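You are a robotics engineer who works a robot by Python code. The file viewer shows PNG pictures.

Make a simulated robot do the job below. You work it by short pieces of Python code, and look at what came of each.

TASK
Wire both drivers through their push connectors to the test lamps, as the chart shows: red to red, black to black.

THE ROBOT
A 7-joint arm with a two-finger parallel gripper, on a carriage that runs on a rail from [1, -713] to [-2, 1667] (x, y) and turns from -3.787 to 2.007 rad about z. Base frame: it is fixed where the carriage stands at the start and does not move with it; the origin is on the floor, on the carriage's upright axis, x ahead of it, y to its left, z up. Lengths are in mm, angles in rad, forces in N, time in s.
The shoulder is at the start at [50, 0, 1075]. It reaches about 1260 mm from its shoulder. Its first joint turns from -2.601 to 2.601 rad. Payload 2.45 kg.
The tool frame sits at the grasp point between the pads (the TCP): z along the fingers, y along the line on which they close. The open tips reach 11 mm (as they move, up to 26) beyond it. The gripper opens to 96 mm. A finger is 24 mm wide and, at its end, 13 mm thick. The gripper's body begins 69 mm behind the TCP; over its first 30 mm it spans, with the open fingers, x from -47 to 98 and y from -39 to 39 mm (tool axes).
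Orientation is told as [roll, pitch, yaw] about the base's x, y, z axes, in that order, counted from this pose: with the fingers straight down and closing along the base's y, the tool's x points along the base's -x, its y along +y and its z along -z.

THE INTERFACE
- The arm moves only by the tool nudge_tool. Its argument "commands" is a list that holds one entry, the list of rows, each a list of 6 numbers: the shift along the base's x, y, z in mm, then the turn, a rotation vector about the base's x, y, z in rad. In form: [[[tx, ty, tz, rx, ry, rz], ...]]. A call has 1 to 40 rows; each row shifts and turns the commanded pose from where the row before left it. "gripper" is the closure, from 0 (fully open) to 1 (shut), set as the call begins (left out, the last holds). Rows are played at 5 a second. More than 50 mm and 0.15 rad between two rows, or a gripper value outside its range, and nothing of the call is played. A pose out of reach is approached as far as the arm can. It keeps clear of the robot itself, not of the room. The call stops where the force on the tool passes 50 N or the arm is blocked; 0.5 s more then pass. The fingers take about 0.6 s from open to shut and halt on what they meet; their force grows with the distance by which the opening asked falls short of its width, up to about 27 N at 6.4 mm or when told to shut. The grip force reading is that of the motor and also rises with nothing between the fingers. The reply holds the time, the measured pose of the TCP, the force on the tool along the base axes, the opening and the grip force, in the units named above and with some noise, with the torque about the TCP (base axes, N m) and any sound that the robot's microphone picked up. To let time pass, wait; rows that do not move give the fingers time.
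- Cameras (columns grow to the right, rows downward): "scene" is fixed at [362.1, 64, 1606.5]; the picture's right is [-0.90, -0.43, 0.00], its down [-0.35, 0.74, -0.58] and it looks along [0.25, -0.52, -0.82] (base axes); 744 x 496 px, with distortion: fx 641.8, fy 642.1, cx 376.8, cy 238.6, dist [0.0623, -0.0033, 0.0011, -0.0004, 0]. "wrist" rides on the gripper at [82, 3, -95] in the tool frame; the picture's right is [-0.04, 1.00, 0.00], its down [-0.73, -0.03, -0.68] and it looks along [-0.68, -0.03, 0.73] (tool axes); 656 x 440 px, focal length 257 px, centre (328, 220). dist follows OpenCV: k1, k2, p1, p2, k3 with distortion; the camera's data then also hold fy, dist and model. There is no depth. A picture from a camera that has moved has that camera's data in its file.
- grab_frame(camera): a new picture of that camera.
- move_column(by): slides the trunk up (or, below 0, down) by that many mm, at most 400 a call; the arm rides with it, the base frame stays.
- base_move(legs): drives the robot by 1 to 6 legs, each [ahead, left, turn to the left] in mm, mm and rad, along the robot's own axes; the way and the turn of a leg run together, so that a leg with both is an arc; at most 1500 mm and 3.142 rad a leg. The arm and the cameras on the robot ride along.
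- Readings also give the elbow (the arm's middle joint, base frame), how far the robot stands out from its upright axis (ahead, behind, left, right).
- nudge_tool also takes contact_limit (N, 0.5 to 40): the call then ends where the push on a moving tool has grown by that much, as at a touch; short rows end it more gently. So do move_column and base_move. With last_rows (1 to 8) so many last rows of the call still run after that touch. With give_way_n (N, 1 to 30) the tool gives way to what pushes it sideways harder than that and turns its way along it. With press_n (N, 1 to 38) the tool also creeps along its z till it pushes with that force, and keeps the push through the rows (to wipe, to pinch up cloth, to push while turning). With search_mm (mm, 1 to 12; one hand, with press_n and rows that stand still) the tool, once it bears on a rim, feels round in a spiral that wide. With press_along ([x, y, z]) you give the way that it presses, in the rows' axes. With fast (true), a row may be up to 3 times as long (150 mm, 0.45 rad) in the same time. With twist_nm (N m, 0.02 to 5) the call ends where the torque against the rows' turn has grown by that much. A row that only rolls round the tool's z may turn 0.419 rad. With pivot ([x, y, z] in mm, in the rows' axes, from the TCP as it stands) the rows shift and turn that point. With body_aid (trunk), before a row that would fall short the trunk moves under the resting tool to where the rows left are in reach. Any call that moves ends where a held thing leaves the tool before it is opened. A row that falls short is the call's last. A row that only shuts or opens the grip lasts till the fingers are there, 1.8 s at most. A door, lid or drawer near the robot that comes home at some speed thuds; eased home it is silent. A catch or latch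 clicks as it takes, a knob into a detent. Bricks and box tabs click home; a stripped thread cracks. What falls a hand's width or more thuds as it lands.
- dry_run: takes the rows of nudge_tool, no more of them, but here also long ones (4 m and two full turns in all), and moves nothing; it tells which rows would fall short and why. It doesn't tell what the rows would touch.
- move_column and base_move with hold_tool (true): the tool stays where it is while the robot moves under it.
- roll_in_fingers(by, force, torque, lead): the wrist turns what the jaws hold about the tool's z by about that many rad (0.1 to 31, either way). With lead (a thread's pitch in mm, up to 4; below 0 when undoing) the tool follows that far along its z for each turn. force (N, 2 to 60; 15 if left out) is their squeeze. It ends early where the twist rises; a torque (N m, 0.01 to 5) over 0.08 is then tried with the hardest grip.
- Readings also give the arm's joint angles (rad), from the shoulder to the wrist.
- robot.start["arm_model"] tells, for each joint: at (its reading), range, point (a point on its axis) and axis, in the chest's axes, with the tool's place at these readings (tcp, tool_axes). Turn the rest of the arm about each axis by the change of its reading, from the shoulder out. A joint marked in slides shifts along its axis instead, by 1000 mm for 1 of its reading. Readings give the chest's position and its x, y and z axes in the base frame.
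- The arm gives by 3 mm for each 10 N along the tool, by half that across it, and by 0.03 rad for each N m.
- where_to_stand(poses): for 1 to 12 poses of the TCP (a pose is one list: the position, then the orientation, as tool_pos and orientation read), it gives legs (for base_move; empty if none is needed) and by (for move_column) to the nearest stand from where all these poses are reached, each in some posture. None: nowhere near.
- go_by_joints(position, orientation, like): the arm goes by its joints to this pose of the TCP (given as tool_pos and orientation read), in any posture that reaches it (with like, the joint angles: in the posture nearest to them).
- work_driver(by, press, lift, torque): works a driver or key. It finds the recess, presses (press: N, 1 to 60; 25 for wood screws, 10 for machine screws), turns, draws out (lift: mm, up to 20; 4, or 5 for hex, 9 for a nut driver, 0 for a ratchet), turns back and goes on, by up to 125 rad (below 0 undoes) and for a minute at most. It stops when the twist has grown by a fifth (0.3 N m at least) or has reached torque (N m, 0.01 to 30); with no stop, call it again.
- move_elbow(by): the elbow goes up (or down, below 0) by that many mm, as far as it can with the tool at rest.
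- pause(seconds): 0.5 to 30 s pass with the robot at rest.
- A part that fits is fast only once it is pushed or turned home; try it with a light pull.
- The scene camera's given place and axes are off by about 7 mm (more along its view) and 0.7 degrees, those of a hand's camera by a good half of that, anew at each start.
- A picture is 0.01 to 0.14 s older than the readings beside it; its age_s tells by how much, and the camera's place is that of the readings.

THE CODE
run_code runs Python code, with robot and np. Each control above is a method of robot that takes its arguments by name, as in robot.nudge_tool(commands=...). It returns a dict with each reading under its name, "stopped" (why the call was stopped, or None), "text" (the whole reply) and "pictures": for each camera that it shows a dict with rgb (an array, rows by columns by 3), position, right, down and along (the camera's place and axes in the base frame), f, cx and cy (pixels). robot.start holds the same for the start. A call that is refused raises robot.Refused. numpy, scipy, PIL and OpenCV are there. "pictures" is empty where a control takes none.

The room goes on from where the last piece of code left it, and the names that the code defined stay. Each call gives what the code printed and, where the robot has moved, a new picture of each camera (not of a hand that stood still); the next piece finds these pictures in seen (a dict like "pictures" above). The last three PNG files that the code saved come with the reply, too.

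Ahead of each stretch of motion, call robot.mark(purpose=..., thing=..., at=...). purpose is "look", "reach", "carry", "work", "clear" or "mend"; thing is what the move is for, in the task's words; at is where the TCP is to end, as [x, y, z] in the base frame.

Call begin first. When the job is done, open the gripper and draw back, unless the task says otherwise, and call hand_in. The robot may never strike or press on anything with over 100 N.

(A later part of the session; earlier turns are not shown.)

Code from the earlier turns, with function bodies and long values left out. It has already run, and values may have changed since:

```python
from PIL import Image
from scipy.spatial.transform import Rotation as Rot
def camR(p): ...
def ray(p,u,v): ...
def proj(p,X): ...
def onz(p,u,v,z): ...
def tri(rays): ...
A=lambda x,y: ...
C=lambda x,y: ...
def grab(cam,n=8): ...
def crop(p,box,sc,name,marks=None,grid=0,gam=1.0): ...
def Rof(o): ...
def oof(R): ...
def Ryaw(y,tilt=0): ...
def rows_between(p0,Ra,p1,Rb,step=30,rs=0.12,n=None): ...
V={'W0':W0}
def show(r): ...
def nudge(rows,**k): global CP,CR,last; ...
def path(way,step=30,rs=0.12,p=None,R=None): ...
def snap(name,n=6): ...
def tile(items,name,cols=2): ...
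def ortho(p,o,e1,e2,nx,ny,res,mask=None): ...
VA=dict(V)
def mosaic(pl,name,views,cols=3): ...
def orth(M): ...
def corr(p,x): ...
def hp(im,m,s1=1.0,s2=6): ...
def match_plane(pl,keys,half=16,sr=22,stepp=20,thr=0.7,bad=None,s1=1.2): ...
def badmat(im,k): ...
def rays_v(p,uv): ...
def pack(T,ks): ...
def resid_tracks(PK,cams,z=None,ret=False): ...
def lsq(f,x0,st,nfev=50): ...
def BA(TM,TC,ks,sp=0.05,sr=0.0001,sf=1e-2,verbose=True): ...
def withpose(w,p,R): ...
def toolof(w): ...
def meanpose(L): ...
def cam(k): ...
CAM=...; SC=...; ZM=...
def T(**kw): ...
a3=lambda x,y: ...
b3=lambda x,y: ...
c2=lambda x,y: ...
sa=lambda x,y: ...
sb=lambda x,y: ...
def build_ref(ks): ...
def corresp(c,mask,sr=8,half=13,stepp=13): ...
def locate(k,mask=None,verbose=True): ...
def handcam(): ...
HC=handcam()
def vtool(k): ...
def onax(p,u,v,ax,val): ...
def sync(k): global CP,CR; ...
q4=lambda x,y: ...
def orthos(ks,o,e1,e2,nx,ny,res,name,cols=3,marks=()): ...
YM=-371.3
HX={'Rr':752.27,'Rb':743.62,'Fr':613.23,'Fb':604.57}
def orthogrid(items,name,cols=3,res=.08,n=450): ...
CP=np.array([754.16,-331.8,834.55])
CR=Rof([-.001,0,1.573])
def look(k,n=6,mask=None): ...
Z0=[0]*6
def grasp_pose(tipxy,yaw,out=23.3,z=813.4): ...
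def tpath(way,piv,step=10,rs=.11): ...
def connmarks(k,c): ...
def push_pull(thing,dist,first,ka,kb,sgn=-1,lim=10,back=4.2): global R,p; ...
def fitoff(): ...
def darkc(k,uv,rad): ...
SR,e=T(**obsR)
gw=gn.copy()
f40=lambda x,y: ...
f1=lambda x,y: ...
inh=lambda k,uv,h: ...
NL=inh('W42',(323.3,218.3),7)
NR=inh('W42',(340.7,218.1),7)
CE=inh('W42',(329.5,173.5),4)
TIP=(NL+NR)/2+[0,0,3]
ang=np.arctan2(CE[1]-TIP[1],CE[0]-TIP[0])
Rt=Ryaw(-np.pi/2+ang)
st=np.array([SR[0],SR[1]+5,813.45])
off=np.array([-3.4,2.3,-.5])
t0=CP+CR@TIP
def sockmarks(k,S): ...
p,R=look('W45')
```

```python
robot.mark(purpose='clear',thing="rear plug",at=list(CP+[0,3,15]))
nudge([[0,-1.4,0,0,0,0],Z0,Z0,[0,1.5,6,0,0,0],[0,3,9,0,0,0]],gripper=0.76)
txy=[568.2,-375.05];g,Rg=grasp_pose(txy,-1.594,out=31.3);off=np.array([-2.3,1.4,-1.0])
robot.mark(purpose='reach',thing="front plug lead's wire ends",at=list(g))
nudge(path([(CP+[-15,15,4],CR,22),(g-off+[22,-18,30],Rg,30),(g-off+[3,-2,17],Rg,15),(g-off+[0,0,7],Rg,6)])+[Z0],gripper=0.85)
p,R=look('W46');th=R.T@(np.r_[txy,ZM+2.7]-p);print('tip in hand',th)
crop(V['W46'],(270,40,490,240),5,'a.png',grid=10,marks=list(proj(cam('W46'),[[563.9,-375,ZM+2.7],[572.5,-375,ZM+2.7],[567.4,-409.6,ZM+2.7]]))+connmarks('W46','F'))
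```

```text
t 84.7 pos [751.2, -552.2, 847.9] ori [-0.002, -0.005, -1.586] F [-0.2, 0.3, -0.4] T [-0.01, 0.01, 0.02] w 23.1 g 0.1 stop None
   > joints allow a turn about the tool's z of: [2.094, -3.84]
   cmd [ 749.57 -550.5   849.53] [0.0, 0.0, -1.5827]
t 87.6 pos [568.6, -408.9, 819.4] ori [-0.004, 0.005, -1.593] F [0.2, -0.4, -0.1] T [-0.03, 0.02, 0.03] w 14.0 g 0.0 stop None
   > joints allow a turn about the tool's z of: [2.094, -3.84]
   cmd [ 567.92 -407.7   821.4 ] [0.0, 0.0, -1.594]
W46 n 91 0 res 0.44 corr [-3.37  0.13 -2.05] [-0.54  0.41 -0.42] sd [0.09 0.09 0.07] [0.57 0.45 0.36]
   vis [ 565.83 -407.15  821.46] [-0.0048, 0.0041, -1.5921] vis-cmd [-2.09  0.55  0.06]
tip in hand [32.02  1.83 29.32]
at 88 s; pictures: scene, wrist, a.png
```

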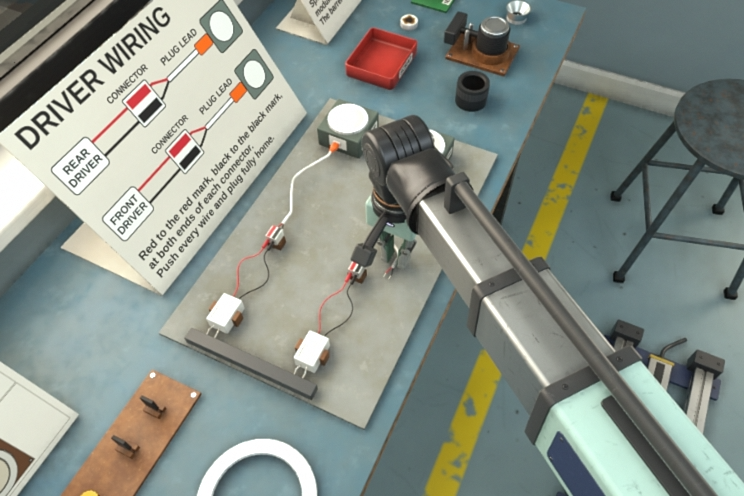

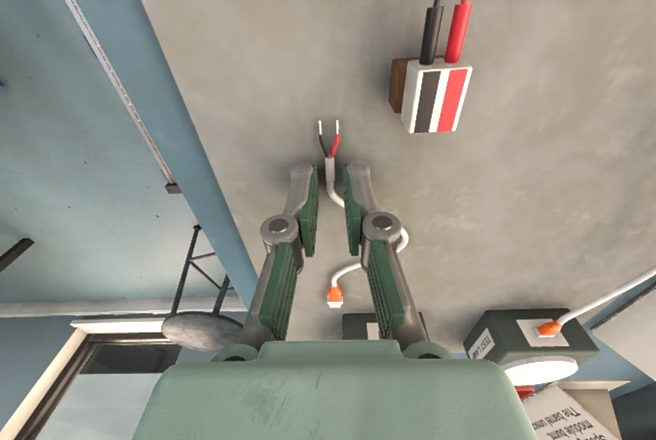

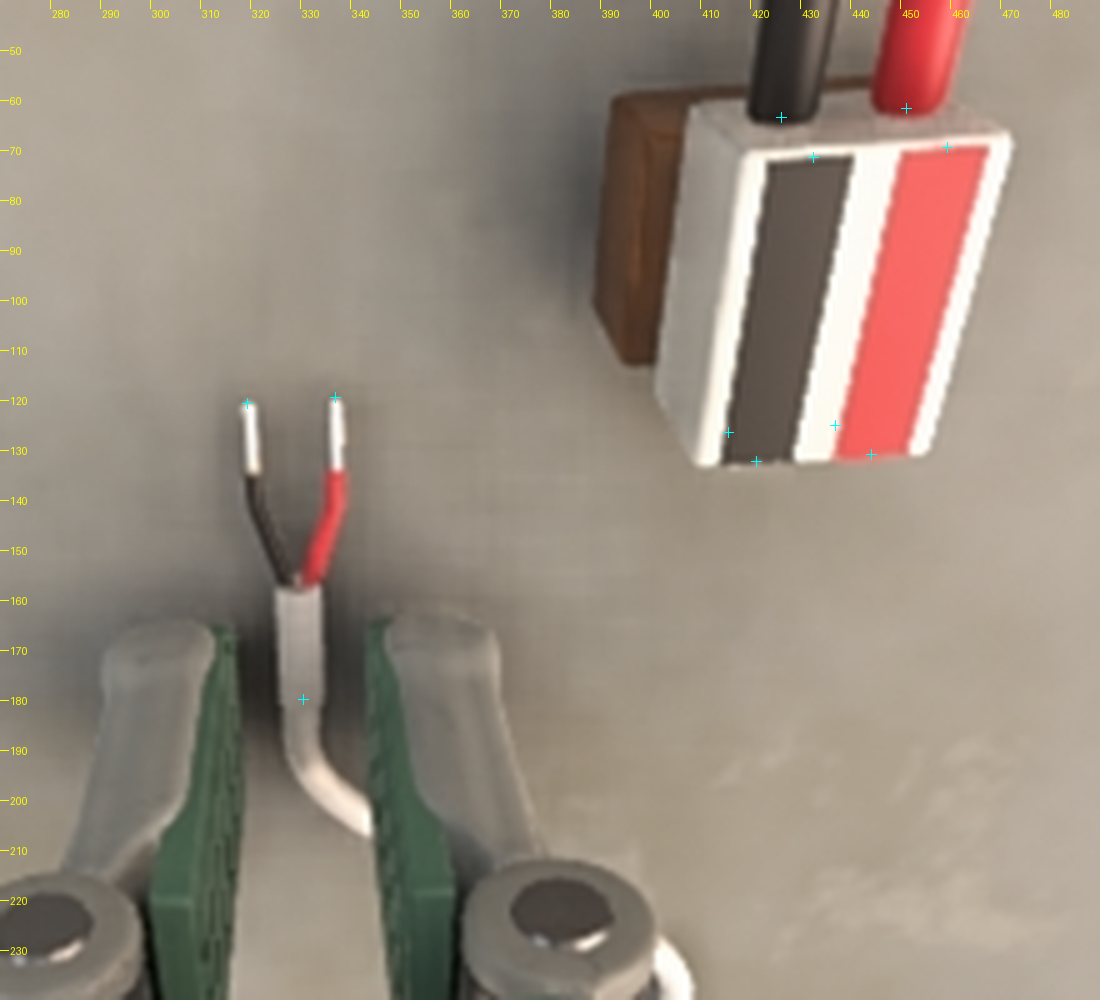

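```python
d=R@np.array([th[0]-31.2,th[1]-1.9,0]);d[2]=813.35-p[2]
r=nudge([list(d*[.7,.7,.6])+[0]*3,list(d*[.3,.3,.4])+[0]*3,Z0])
p,R=look('W47');print(R.T@(np.r_[txy,ZM+2.7]-p))
if abs(r['force'][2])<2.5 and p[2]<814.2:
    r=nudge([Z0]*3,gripper=1.0)
    p,R=look('W48')
    tile([(V['W47'],(295,120,365,220),10),(V['W48'],(295,120,365,220),10)],'a.png')
```

```text
t 88.4 pos [568.6, -408.0, 812.2] ori [-0.004, 0.005, -1.593] F [0.8, 0.9, 0.4] T [0.01, -0.03, -0.02] w 14.0 g 0.2 stop None
   > joints allow a turn about the tool's z of: [2.094, -3.84]
   cmd [ 567.87 -406.88  813.29] [0.0, 0.0, -1.594]
W47 n 94 0 res 0.47 corr [-2.56 -0.89 -1.64] [-1.27 -0.55 -0.2 ] sd [0.08 0.08 0.07] [0.55 0.41 0.33]
   vis [ 566.2  -406.05  812.98] [-0.0048, 0.0033, -1.5935] vis-cmd [-1.67  0.82 -0.32]
[30.97  1.4  20.81]
t 89.4 pos [568.6, -408.1, 812.2] ori [-0.004, 0.005, -1.593] F [-0.1, -0.3, -0.1] T [-0.05, 0.04, 0.0] w 7.7 g 26.4 stop None
   > mean force: [0.43, -0.23, 0.3]
   > joints allow a turn about the tool's z of: [2.094, -3.84]
   cmd [ 567.87 -406.88  813.29] [0.0, 0.0, -1.594]
W48 n 100 0 res 0.49 corr [-2.58 -0.95 -1.78] [-1.65 -0.77 -0.07] sd [0.07 0.07 0.06] [0.53 0.4  0.31]
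   vis [ 566.17 -406.    813.02] [-0.0048, 0.0028, -1.5937] vis-cmd [-1.7   0.87 -0.27]
at 89 s; pictures: scene, wrist, a.png
```

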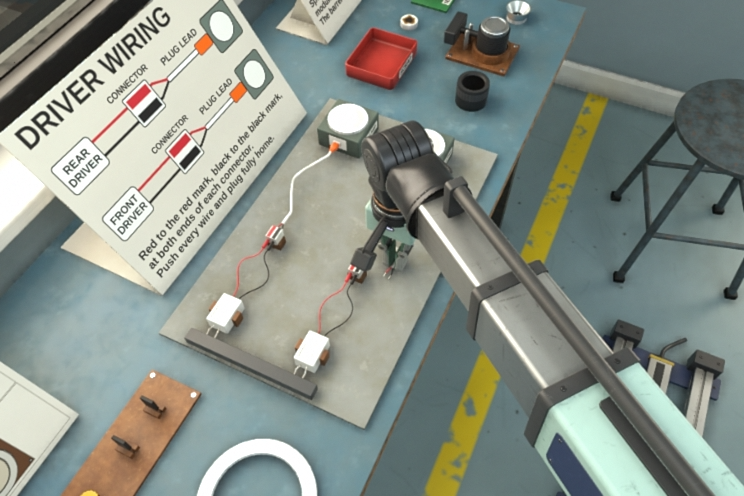

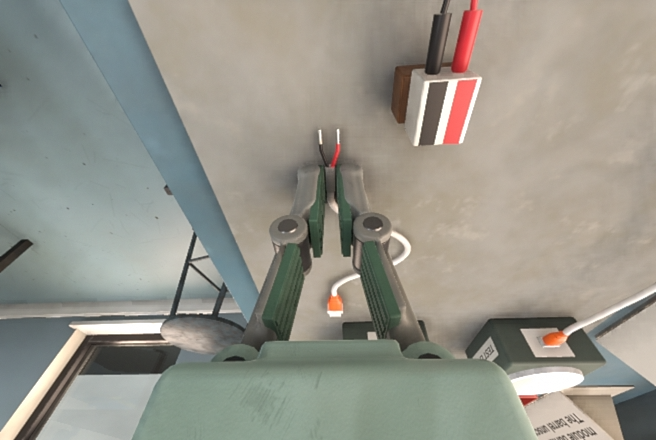

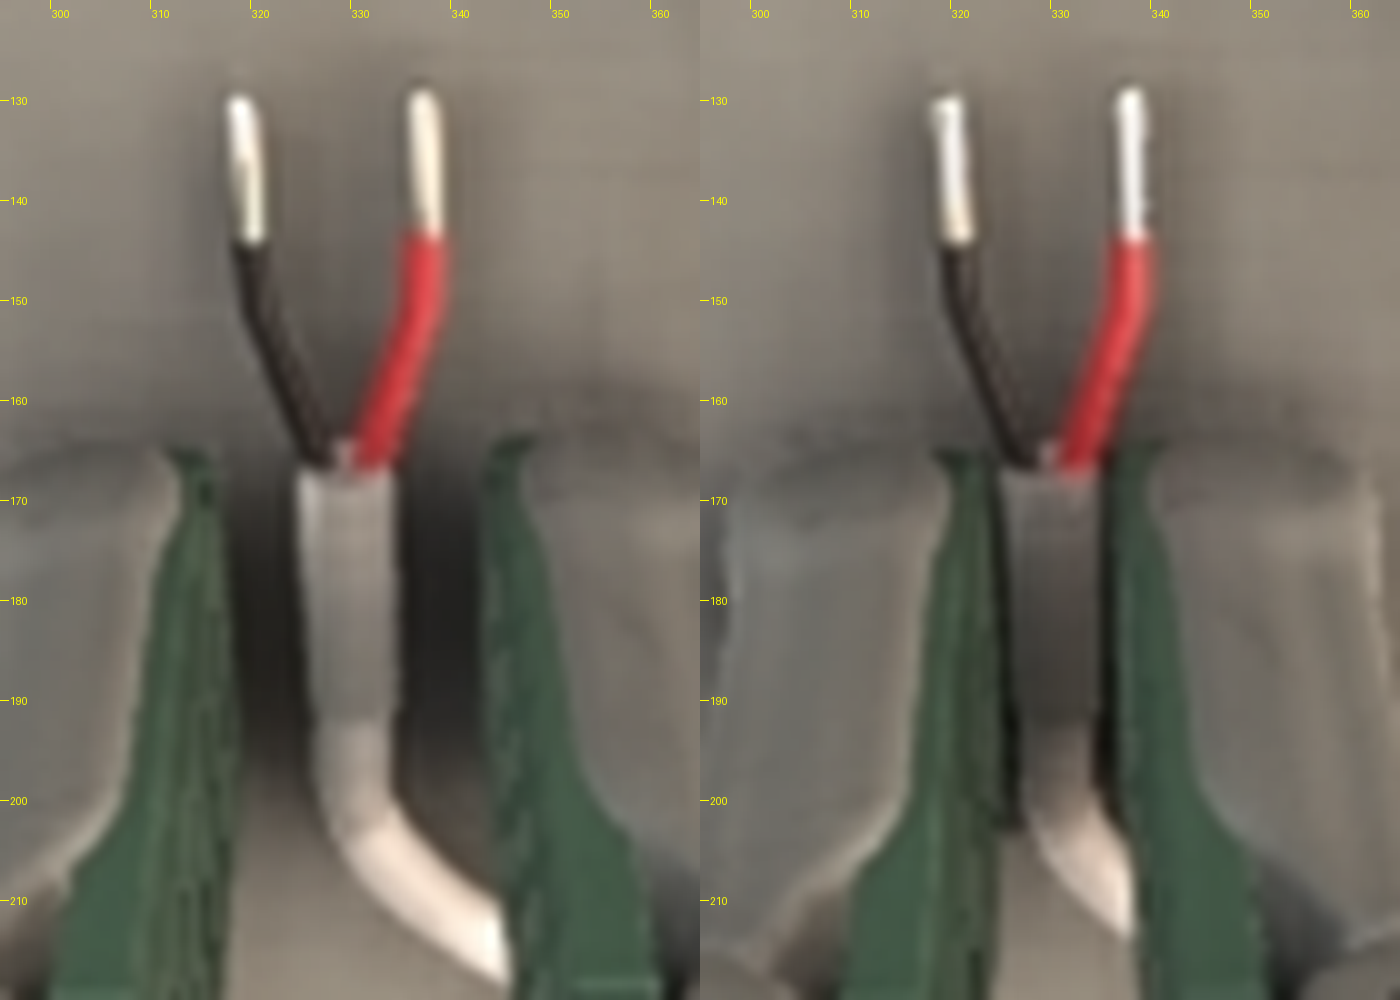

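```python
TB=onax(HC,319.7,129.3,2,20.9);TR=onax(HC,338.0,128.5,2,20.9);TIP=(TB+TR)/2;SH=onax(HC,330.2,166.1,2,20.9);print(TB,TR,SH)
Rt=Ryaw(-np.pi/2);st=np.array([(HX['Fr']+HX['Fb'])/2,YM-5.0,813.4]);off=np.array([-2.7,.6,-.4]);t0=CP+CR@TIP
robot.mark(purpose='carry',thing="front plug lead's wire ends",at=list(st-Rt@TIP))
r=nudge(tpath([(t0+[4,-2,13],Ryaw(-1.59),7),(st-off+[-12,-3,0],Ryaw(-1.575),10),(st-off,Rt,6)],TIP)+[Z0])
p,R=look('W49');print('tips',p+R@TB,p+R@TR,'mid',p+R@TIP,'goal',st)
crop(V['W49'],(265,50,395,180),8,'a.png',grid=10,marks=list(proj(HC,[TB,TR,SH]))+connmarks('W49','F'))
```

```text
[31.23 -2.22 20.9 ] [31.26  6.31 20.9 ] [11.51  1.94 20.9 ]
t 91.5 pos [611.0, -408.8, 832.5] ori [-0.005, 0.002, -1.574] F [-0.2, 0.1, 0.0] T [-0.02, 0.0, 0.01] w 7.7 g 26.7 stop None
   > joints allow a turn about the tool's z of: [1.92, -3.84]
   cmd [ 609.55 -408.15  834.7 ] [0.0, -0.0, -1.5708]
W49 n 78 8 res 0.52 corr [-3.3  -0.42 -2.09] [-1.6  -0.44 -0.42] sd [0.09 0.11 0.04] [0.64 0.41 0.22]
   vis [ 607.74 -406.79  834.46] [-0.0059, 0.0009, -1.574] vis-cmd [-1.82  1.36 -0.24]
tips [ 605.49 -375.53  813.6 ] [ 614.03 -375.53  813.55] mid [ 609.76 -375.53  813.58] goal [ 608.9 -376.3  813.4]
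at 92 s; pictures: scene, wrist, a.png
```

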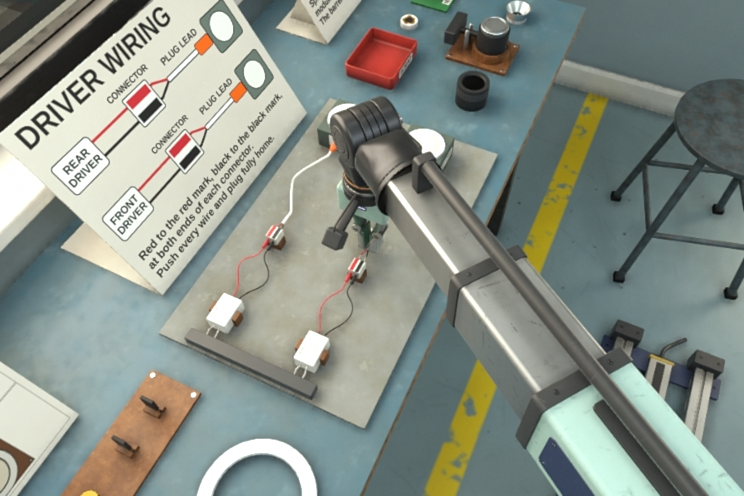

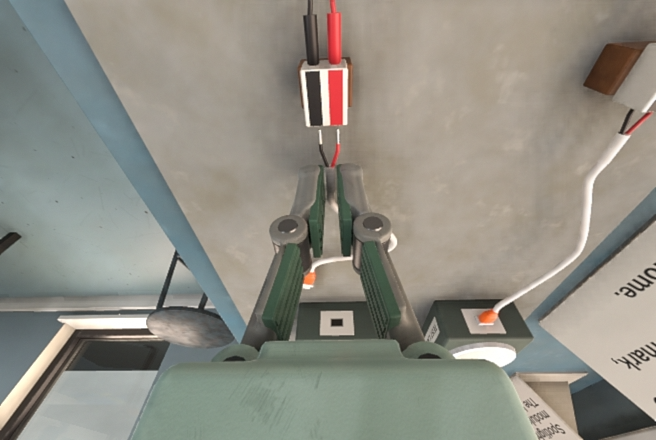

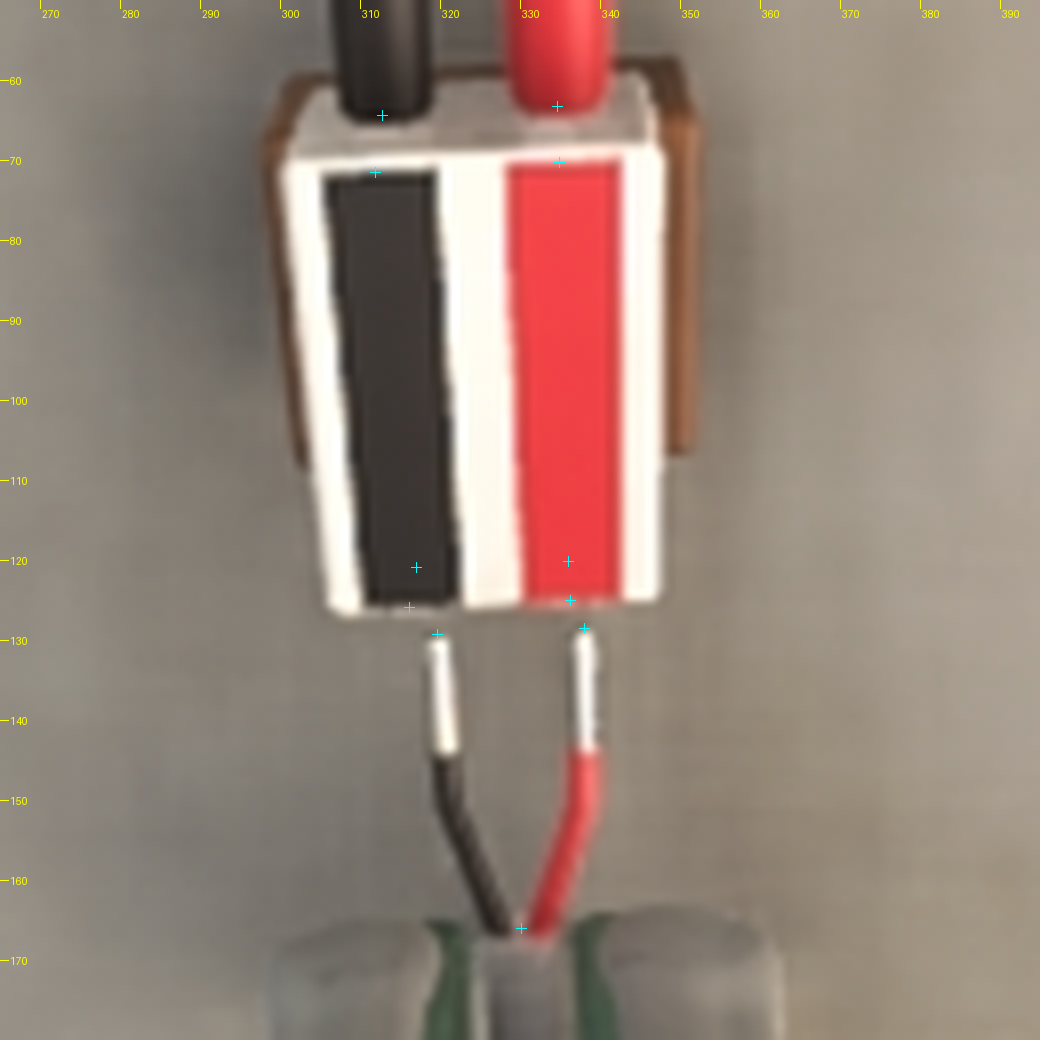

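```python
r=nudge([[-.7,2.7,0,0,0,0],Z0])
p,R=look('W50');t=p+R@TIP;print('tip',t,'goal',st)
if np.hypot(t[0]-st[0],t[2]-st[2])<.7:
    push_pull("front plug lead's wire ends",-363.9-t[1]+5.8,((st[0]-t[0])*.7,(st[2]-t[2])*.7),'W51','W52',sgn=1,lim=22,back=7.4)
```

```text
t 92.5 pos [610.1, -407.4, 833.5] ori [-0.004, 0.001, -1.574] F [-0.5, -0.2, -0.2] T [0.01, -0.01, -0.01] w 7.7 g 27.5 stop None
   > joints allow a turn about the tool's z of: [1.92, -3.84]
   cmd [ 608.85 -405.45  834.7 ] [0.0, -0.0, -1.5708]
W50 n 71 8 res 0.48 corr [-3.62 -0.41 -2.01] [ 0.7  -0.44 -0.42] sd [0.11 0.12 0.04] [0.71 0.46 0.24]
   vis [ 606.23 -404.11  834.51] [-0.0047, 0.0027, -1.5735] vis-cmd [-2.63  1.33 -0.19]
tip [ 608.26 -372.81  813.69] goal [ 608.9 -376.3  813.4]
at 93 s; pictures: scene, wrist
```

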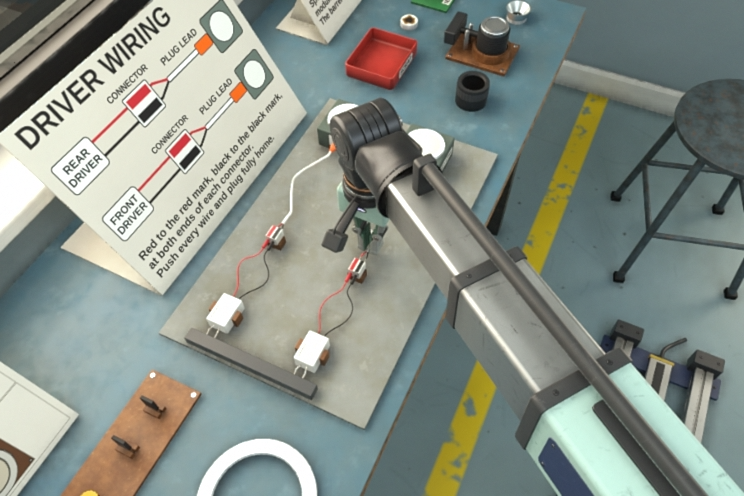

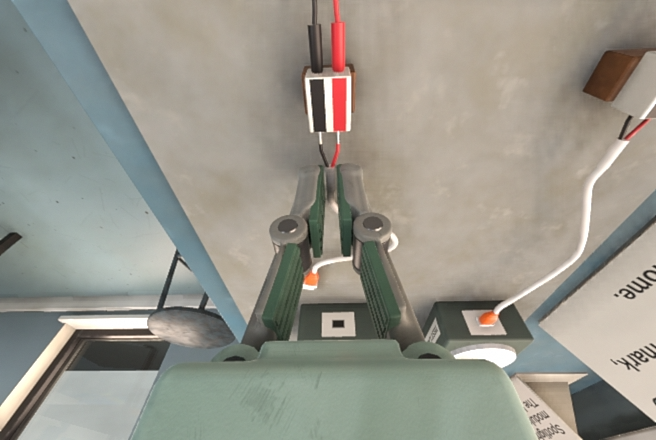

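```python
push_pull("front plug lead's wire ends",-363.9-t[1]+5.8,(.55,-.2),'W51','W52',sgn=1,lim=20,back=7.4)
```

```text
t 94.8 pos [610.8, -396.9, 833.0] ori [-0.004, -0.008, -1.565] F [-0.2, -12.0, 3.3] T [-0.19, 0.02, 0.0] w 7.7 g 27.0 stop None
   > joints allow a turn about the tool's z of: [1.92, -3.84]
   > heard: snap
   cmd [ 609.4  -390.73  834.5 ] [0.0, -0.0, -1.5708]
W51 n 71 15 res 0.47 corr [-4.13 -0.49 -1.24] [0.95 1.75 0.07] sd [0.09 0.1  0.05] [0.61 0.4  0.21]
   vis [ 607.08 -394.97  834.18] [-0.0027, -0.008, -1.5653] vis-cmd [-2.33 -4.24 -0.32]
tip [ 608.9  -363.88  813.03]
t 95.9 pos [610.9, -397.2, 832.7] ori [-0.005, 0.003, -1.563] F [1.1, 3.2, -0.5] T [0.06, 0.0, -0.01] w 7.7 g 26.6 stop None
   > mean force: [-0.14, 1.32, -0.8]
   > joints allow a turn about the tool's z of: [1.92, -3.84]
   cmd [ 609.4  -398.13  834.5 ] [0.0, -0.0, -1.5708]
W52 n 65 14 res 0.45 corr [-4.2  -0.46 -1.82] [1.85 1.51 1.79] sd [0.1  0.11 0.05] [0.64 0.43 0.21]
   vis [ 607.02 -395.1   834.07] [-0.0026, 0.0045, -1.5636] vis-cmd [-2.38  3.03 -0.43]
tip [ 608.79 -363.75  813.31]
at 96 s; pictures: scene, wrist, a.png
```

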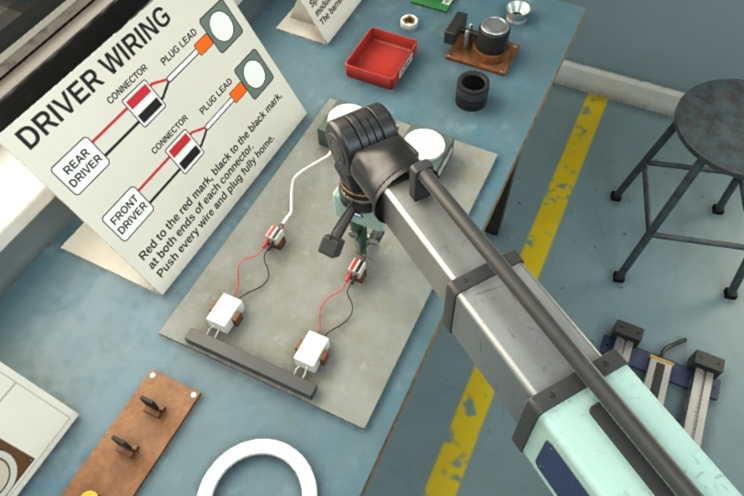

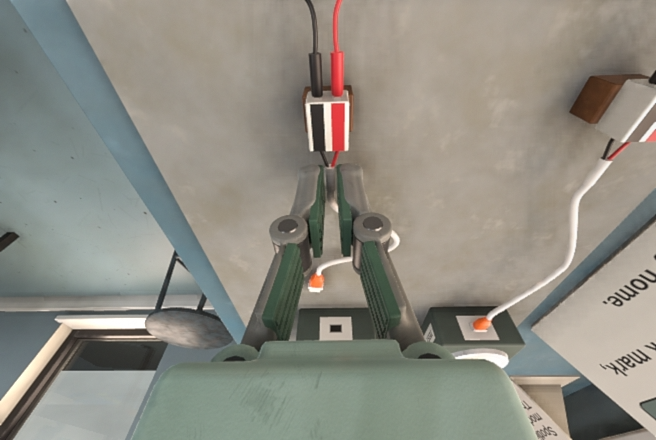

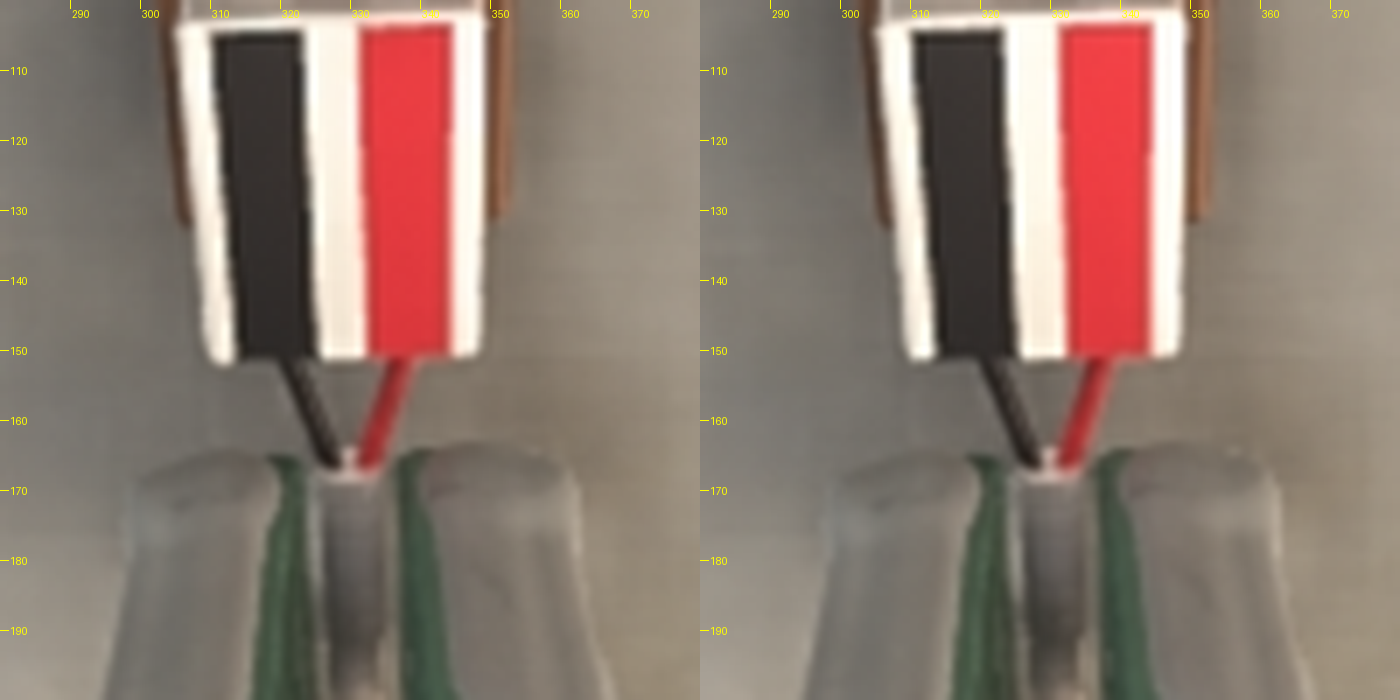

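```python
orthogrid([('W52',(592,-512,ZM+7)),('W52',(592,-512,ZM+4))],'a.png',cols=2,res=.09,n=650)
```

```text
at 96 s; pictures: a.png
```

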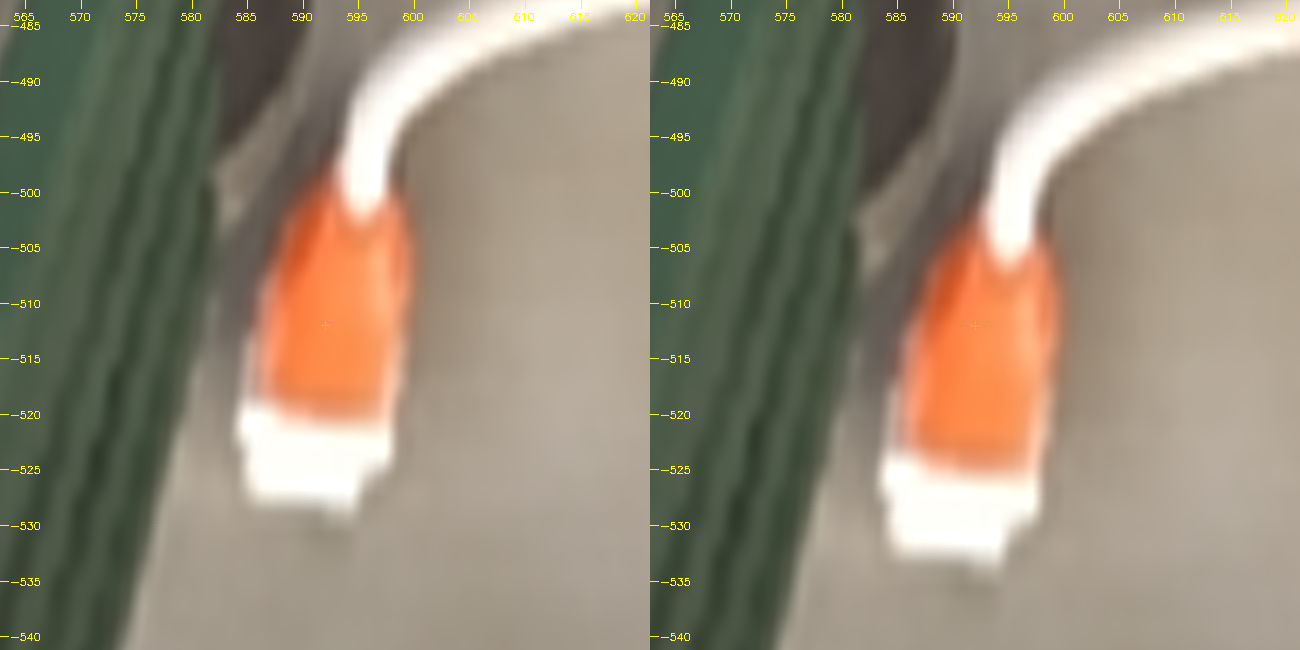

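```python
def plugmodel(L=32.3,ln=8.2,lc=11.4,wn=5.15,hn=3.0,wc=6.9,hc=4.0):
    # x from nose end to the cable, z up
    E=[]
    def box(x0,x1,w,h):
        c=lambda x,a,b:np.array([x,a*w,b*h])
        for a in(-1,1):
            for b in(-1,1): E.append((c(x0,a,b),c(x1,a,b)))
            for x in(x0,x1): E.append((c(x,a,-1),c(x,a,1)));E.append((c(x,-1,a),c(x,1,a)))
    box(0,ln,wn,hn);box(ln,lc,wc,hc)
    an=np.linspace(0,2*np.pi,13)
    for a,b in zip(an,an[1:]): E.append((np.array([L,2.3*np.cos(a),2.3*np.sin(a)]),np.array([L,2.3*np.cos(b),2.3*np.sin(b)])))
    return E
from PIL import ImageDraw
def drawplug(items,name,cols=3,sz=460,**kw):
    ims=[]
    for k,o,yaw,pit in items:
        Rp=Rot.from_euler('yz',[-pit,yaw]).as_matrix();c=cam(k);uv=proj(c,np.array(o)+Rp@[15,0,0])
        allp=np.array([proj(c,np.array(o)+Rp@q) for e in plugmodel(**kw) for q in e]);h=int(abs(allp-uv).max()+6);sc=sz/(2*h)
        box=(int(uv[0])-h,int(uv[1])-h,int(uv[0])+h,int(uv[1])+h);im=crop(c,box,sc,None).resize((sz,sz));d=ImageDraw.Draw(im)
        for i in range(0,len(allp),2): d.line([*((allp[i]-box[:2])*sc),*((allp[i+1]-box[:2])*sc)],fill=(0,90,255))
        d.text((4,4),k,fill=(255,255,0));ims.append(np.array(im))
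    while len(ims)%cols: ims.append(ims[0]*0)
    Image.fromarray(np.vstack([np.hstack(ims[i:i+cols]) for i in range(0,len(ims),cols)])).save(name)
o=[563.9,-546.3,ZM+4]
drawplug([(k,o,1.545,0) for k in ['W1','W40','W42','W43','W46','S0']],'a.png')
o=[748.08,-568.35-8.1,813.45]
drawplug([(k,o,np.pi/2,0) for k in ['W46','W48','W49','W52','W45']]+[('W52',[589.9,-529.5,ZM+3.1],1.39,.11)],'b.png')
```

```text
at 96 s; pictures: a.png, b.png
```

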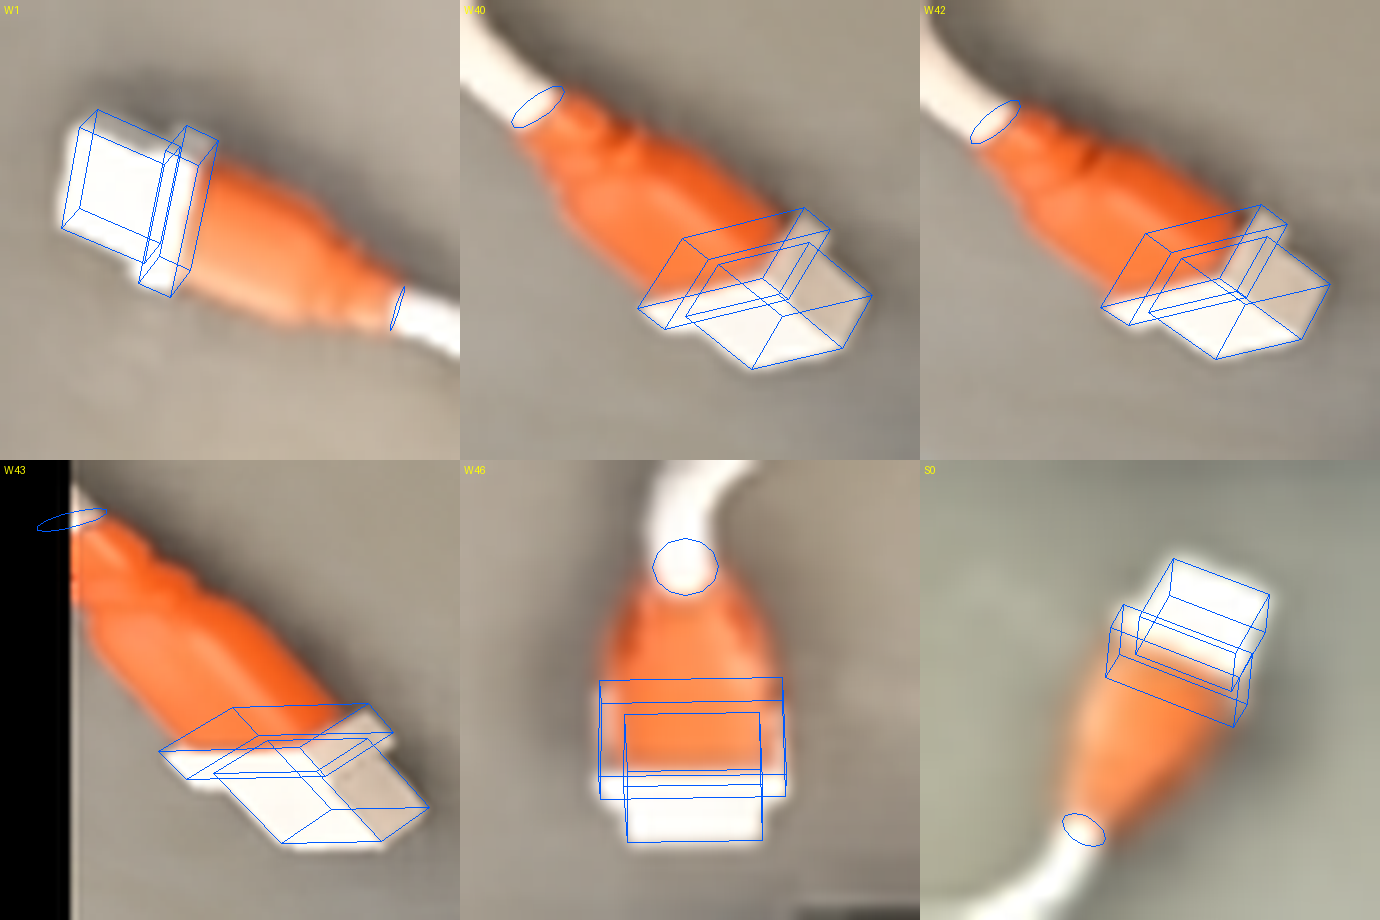

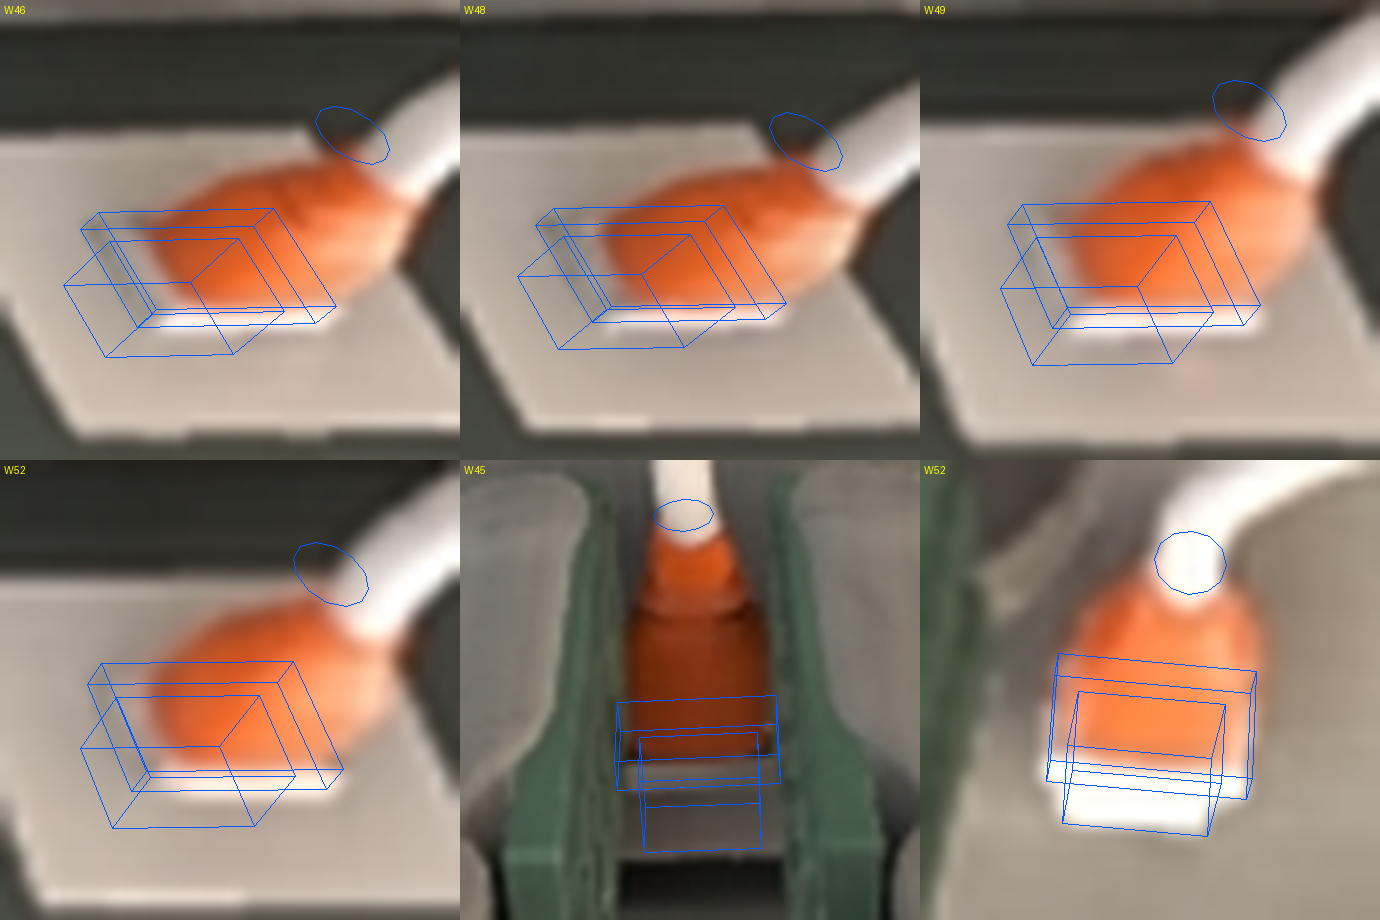

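```python
PL=[onax(cam('W35'),*uv,1,SR[1]) for uv in ((320.8,309.5),(353.2,309.3),(319.7,334.2),(354.7,334.2))];print(np.array(PL))
PLm=[SR+[a*16.5,0,b*12.4] for a in(-1,1) for b in(-1,1)]
VA['S2']=grab('scene',8);CAM['S2']=corr(VA['S2'],SC)
its=[]
for k in ['W46','W48','W49','W52']:
    uv=proj(cam(k),SR+[0,6,0]).astype(int);its.append((V[k],(uv[0]-30,uv[1]-20,uv[0]+30,uv[1]+22),12,dict(grid=10,marks=proj(cam(k),PLm),gam=1.8)));print(k,its[-1][1])
tile(its,'a.png')
```

```text
[[ 731.85 -568.32  801.08]
 [ 764.43 -568.32  801.3 ]
 [ 731.53 -568.32  825.86]
 [ 764.24 -568.32  826.17]]
W46 (np.int64(515), np.int64(309), np.int64(575), np.int64(351))
W48 (np.int64(520), np.int64(319), np.int64(580), np.int64(361))
W49 (np.int64(455), np.int64(297), np.int64(515), np.int64(339))
W52 (np.int64(449), np.int64(304), np.int64(509), np.int64(346))
at 96 s; pictures: a.png
```

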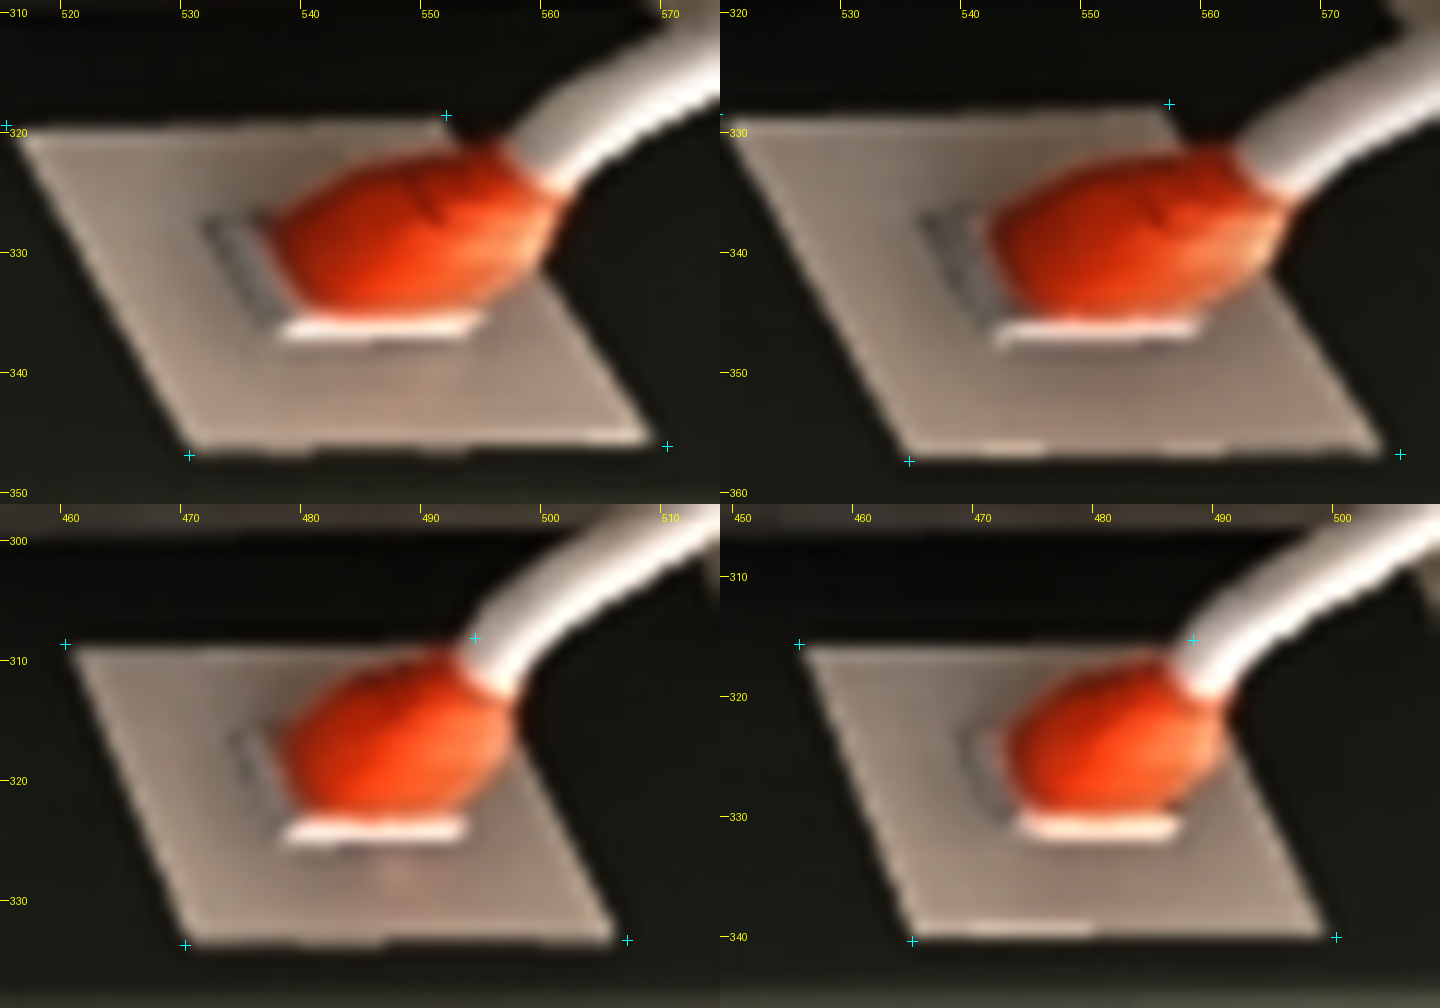

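```python
print('collar top',*T(W46=(546.9,336.2),W48=(551.7,346.4),W49=(486.3,324.2),W52=(480.6,330.9),W45=(331.3,208.7)))
print('cable',*T(W46=(559.8,322.8),W49=(495.6,311),W45=(329.5,172.7)))
print('socket',SR)
```

```text
collar top [ 748.42 -566.17  818.02] [0.22, 0.21, 0.03, 0.32, 0.37]
cable [ 748.44 -543.38  816.97] [0.15, 0.16, 0.13]
socket [ 748.08 -568.32  813.47]
at 96 s; pictures: none, as the robot has not moved
```

```python
robot.mark(purpose='clear',thing="front plug lead's wire ends",at=list(CP+[0,-2,14]))
nudge([[0,1.5,0,0,0,0],Z0,Z0,[0,-1,6,0,0,0],[0,-3,8,0,0,0]],gripper=0.74)
off=np.array([-2.2,2.0,-.3])
g,Rg=grasp_pose([589.9,-529.5],-1.75,out=-22.5,z=813.8)
robot.mark(purpose='reach',thing="front plug",at=list(g))
nudge(path([(g-off+[4,25,32],Ryaw(-1.7),22),(g-off+[0,0,16],Rg,11)])+[Z0])
p,R=look('W53',mask=gw)
VA['S3']=grab('scene',8);CAM['S3']=corr(VA['S3'],SC)
crop(V['W53'],(295,140,365,215),14,'a.png',grid=10)
uv=proj(cam('W53'),SR+[0,10,0]).astype(int);print(uv)
if uv[0]<640: crop(V['W53'],(uv[0]-50,uv[1]-35,uv[0]+50,uv[1]+35),10,'b.png',grid=10,marks=proj(cam('W53'),PLm))
```

```text
t 97.4 pos [609.6, -400.6, 846.9] ori [-0.006, 0.005, -1.567] F [-0.5, 0.2, 0.5] T [0.02, -0.04, 0.01] w 25.0 g 0.1 stop None
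   > joints allow a turn about the tool's z of: [1.92, -3.84]
   cmd [ 609.4  -400.63  848.5 ] [0.0, -0.0, -1.5708]
t 99.3 pos [596.3, -509.6, 829.6] ori [-0.007, 0.002, -1.747] F [0.0, -0.5, 0.2] T [0.02, 0.0, 0.01] w 25.0 g 0.1 stop None
   > joints allow a turn about the tool's z of: [1.92, -4.014]
   cmd [ 594.29 -509.03  830.1 ] [0.0, 0.0, -1.75]
W53 n 43 0 res 0.67 corr [-3.98 -1.14 -1.64] [ 0.17 -0.47 -0.39] sd [0.2  0.14 0.07] [0.92 0.92 0.46]
   vis [ 592.78 -506.61  830.07] [-0.0071, 0.0031, -1.7473] vis-cmd [-1.51  2.43 -0.03]
[610 214]
at 99 s; pictures: scene, wrist, a.png, b.png
```

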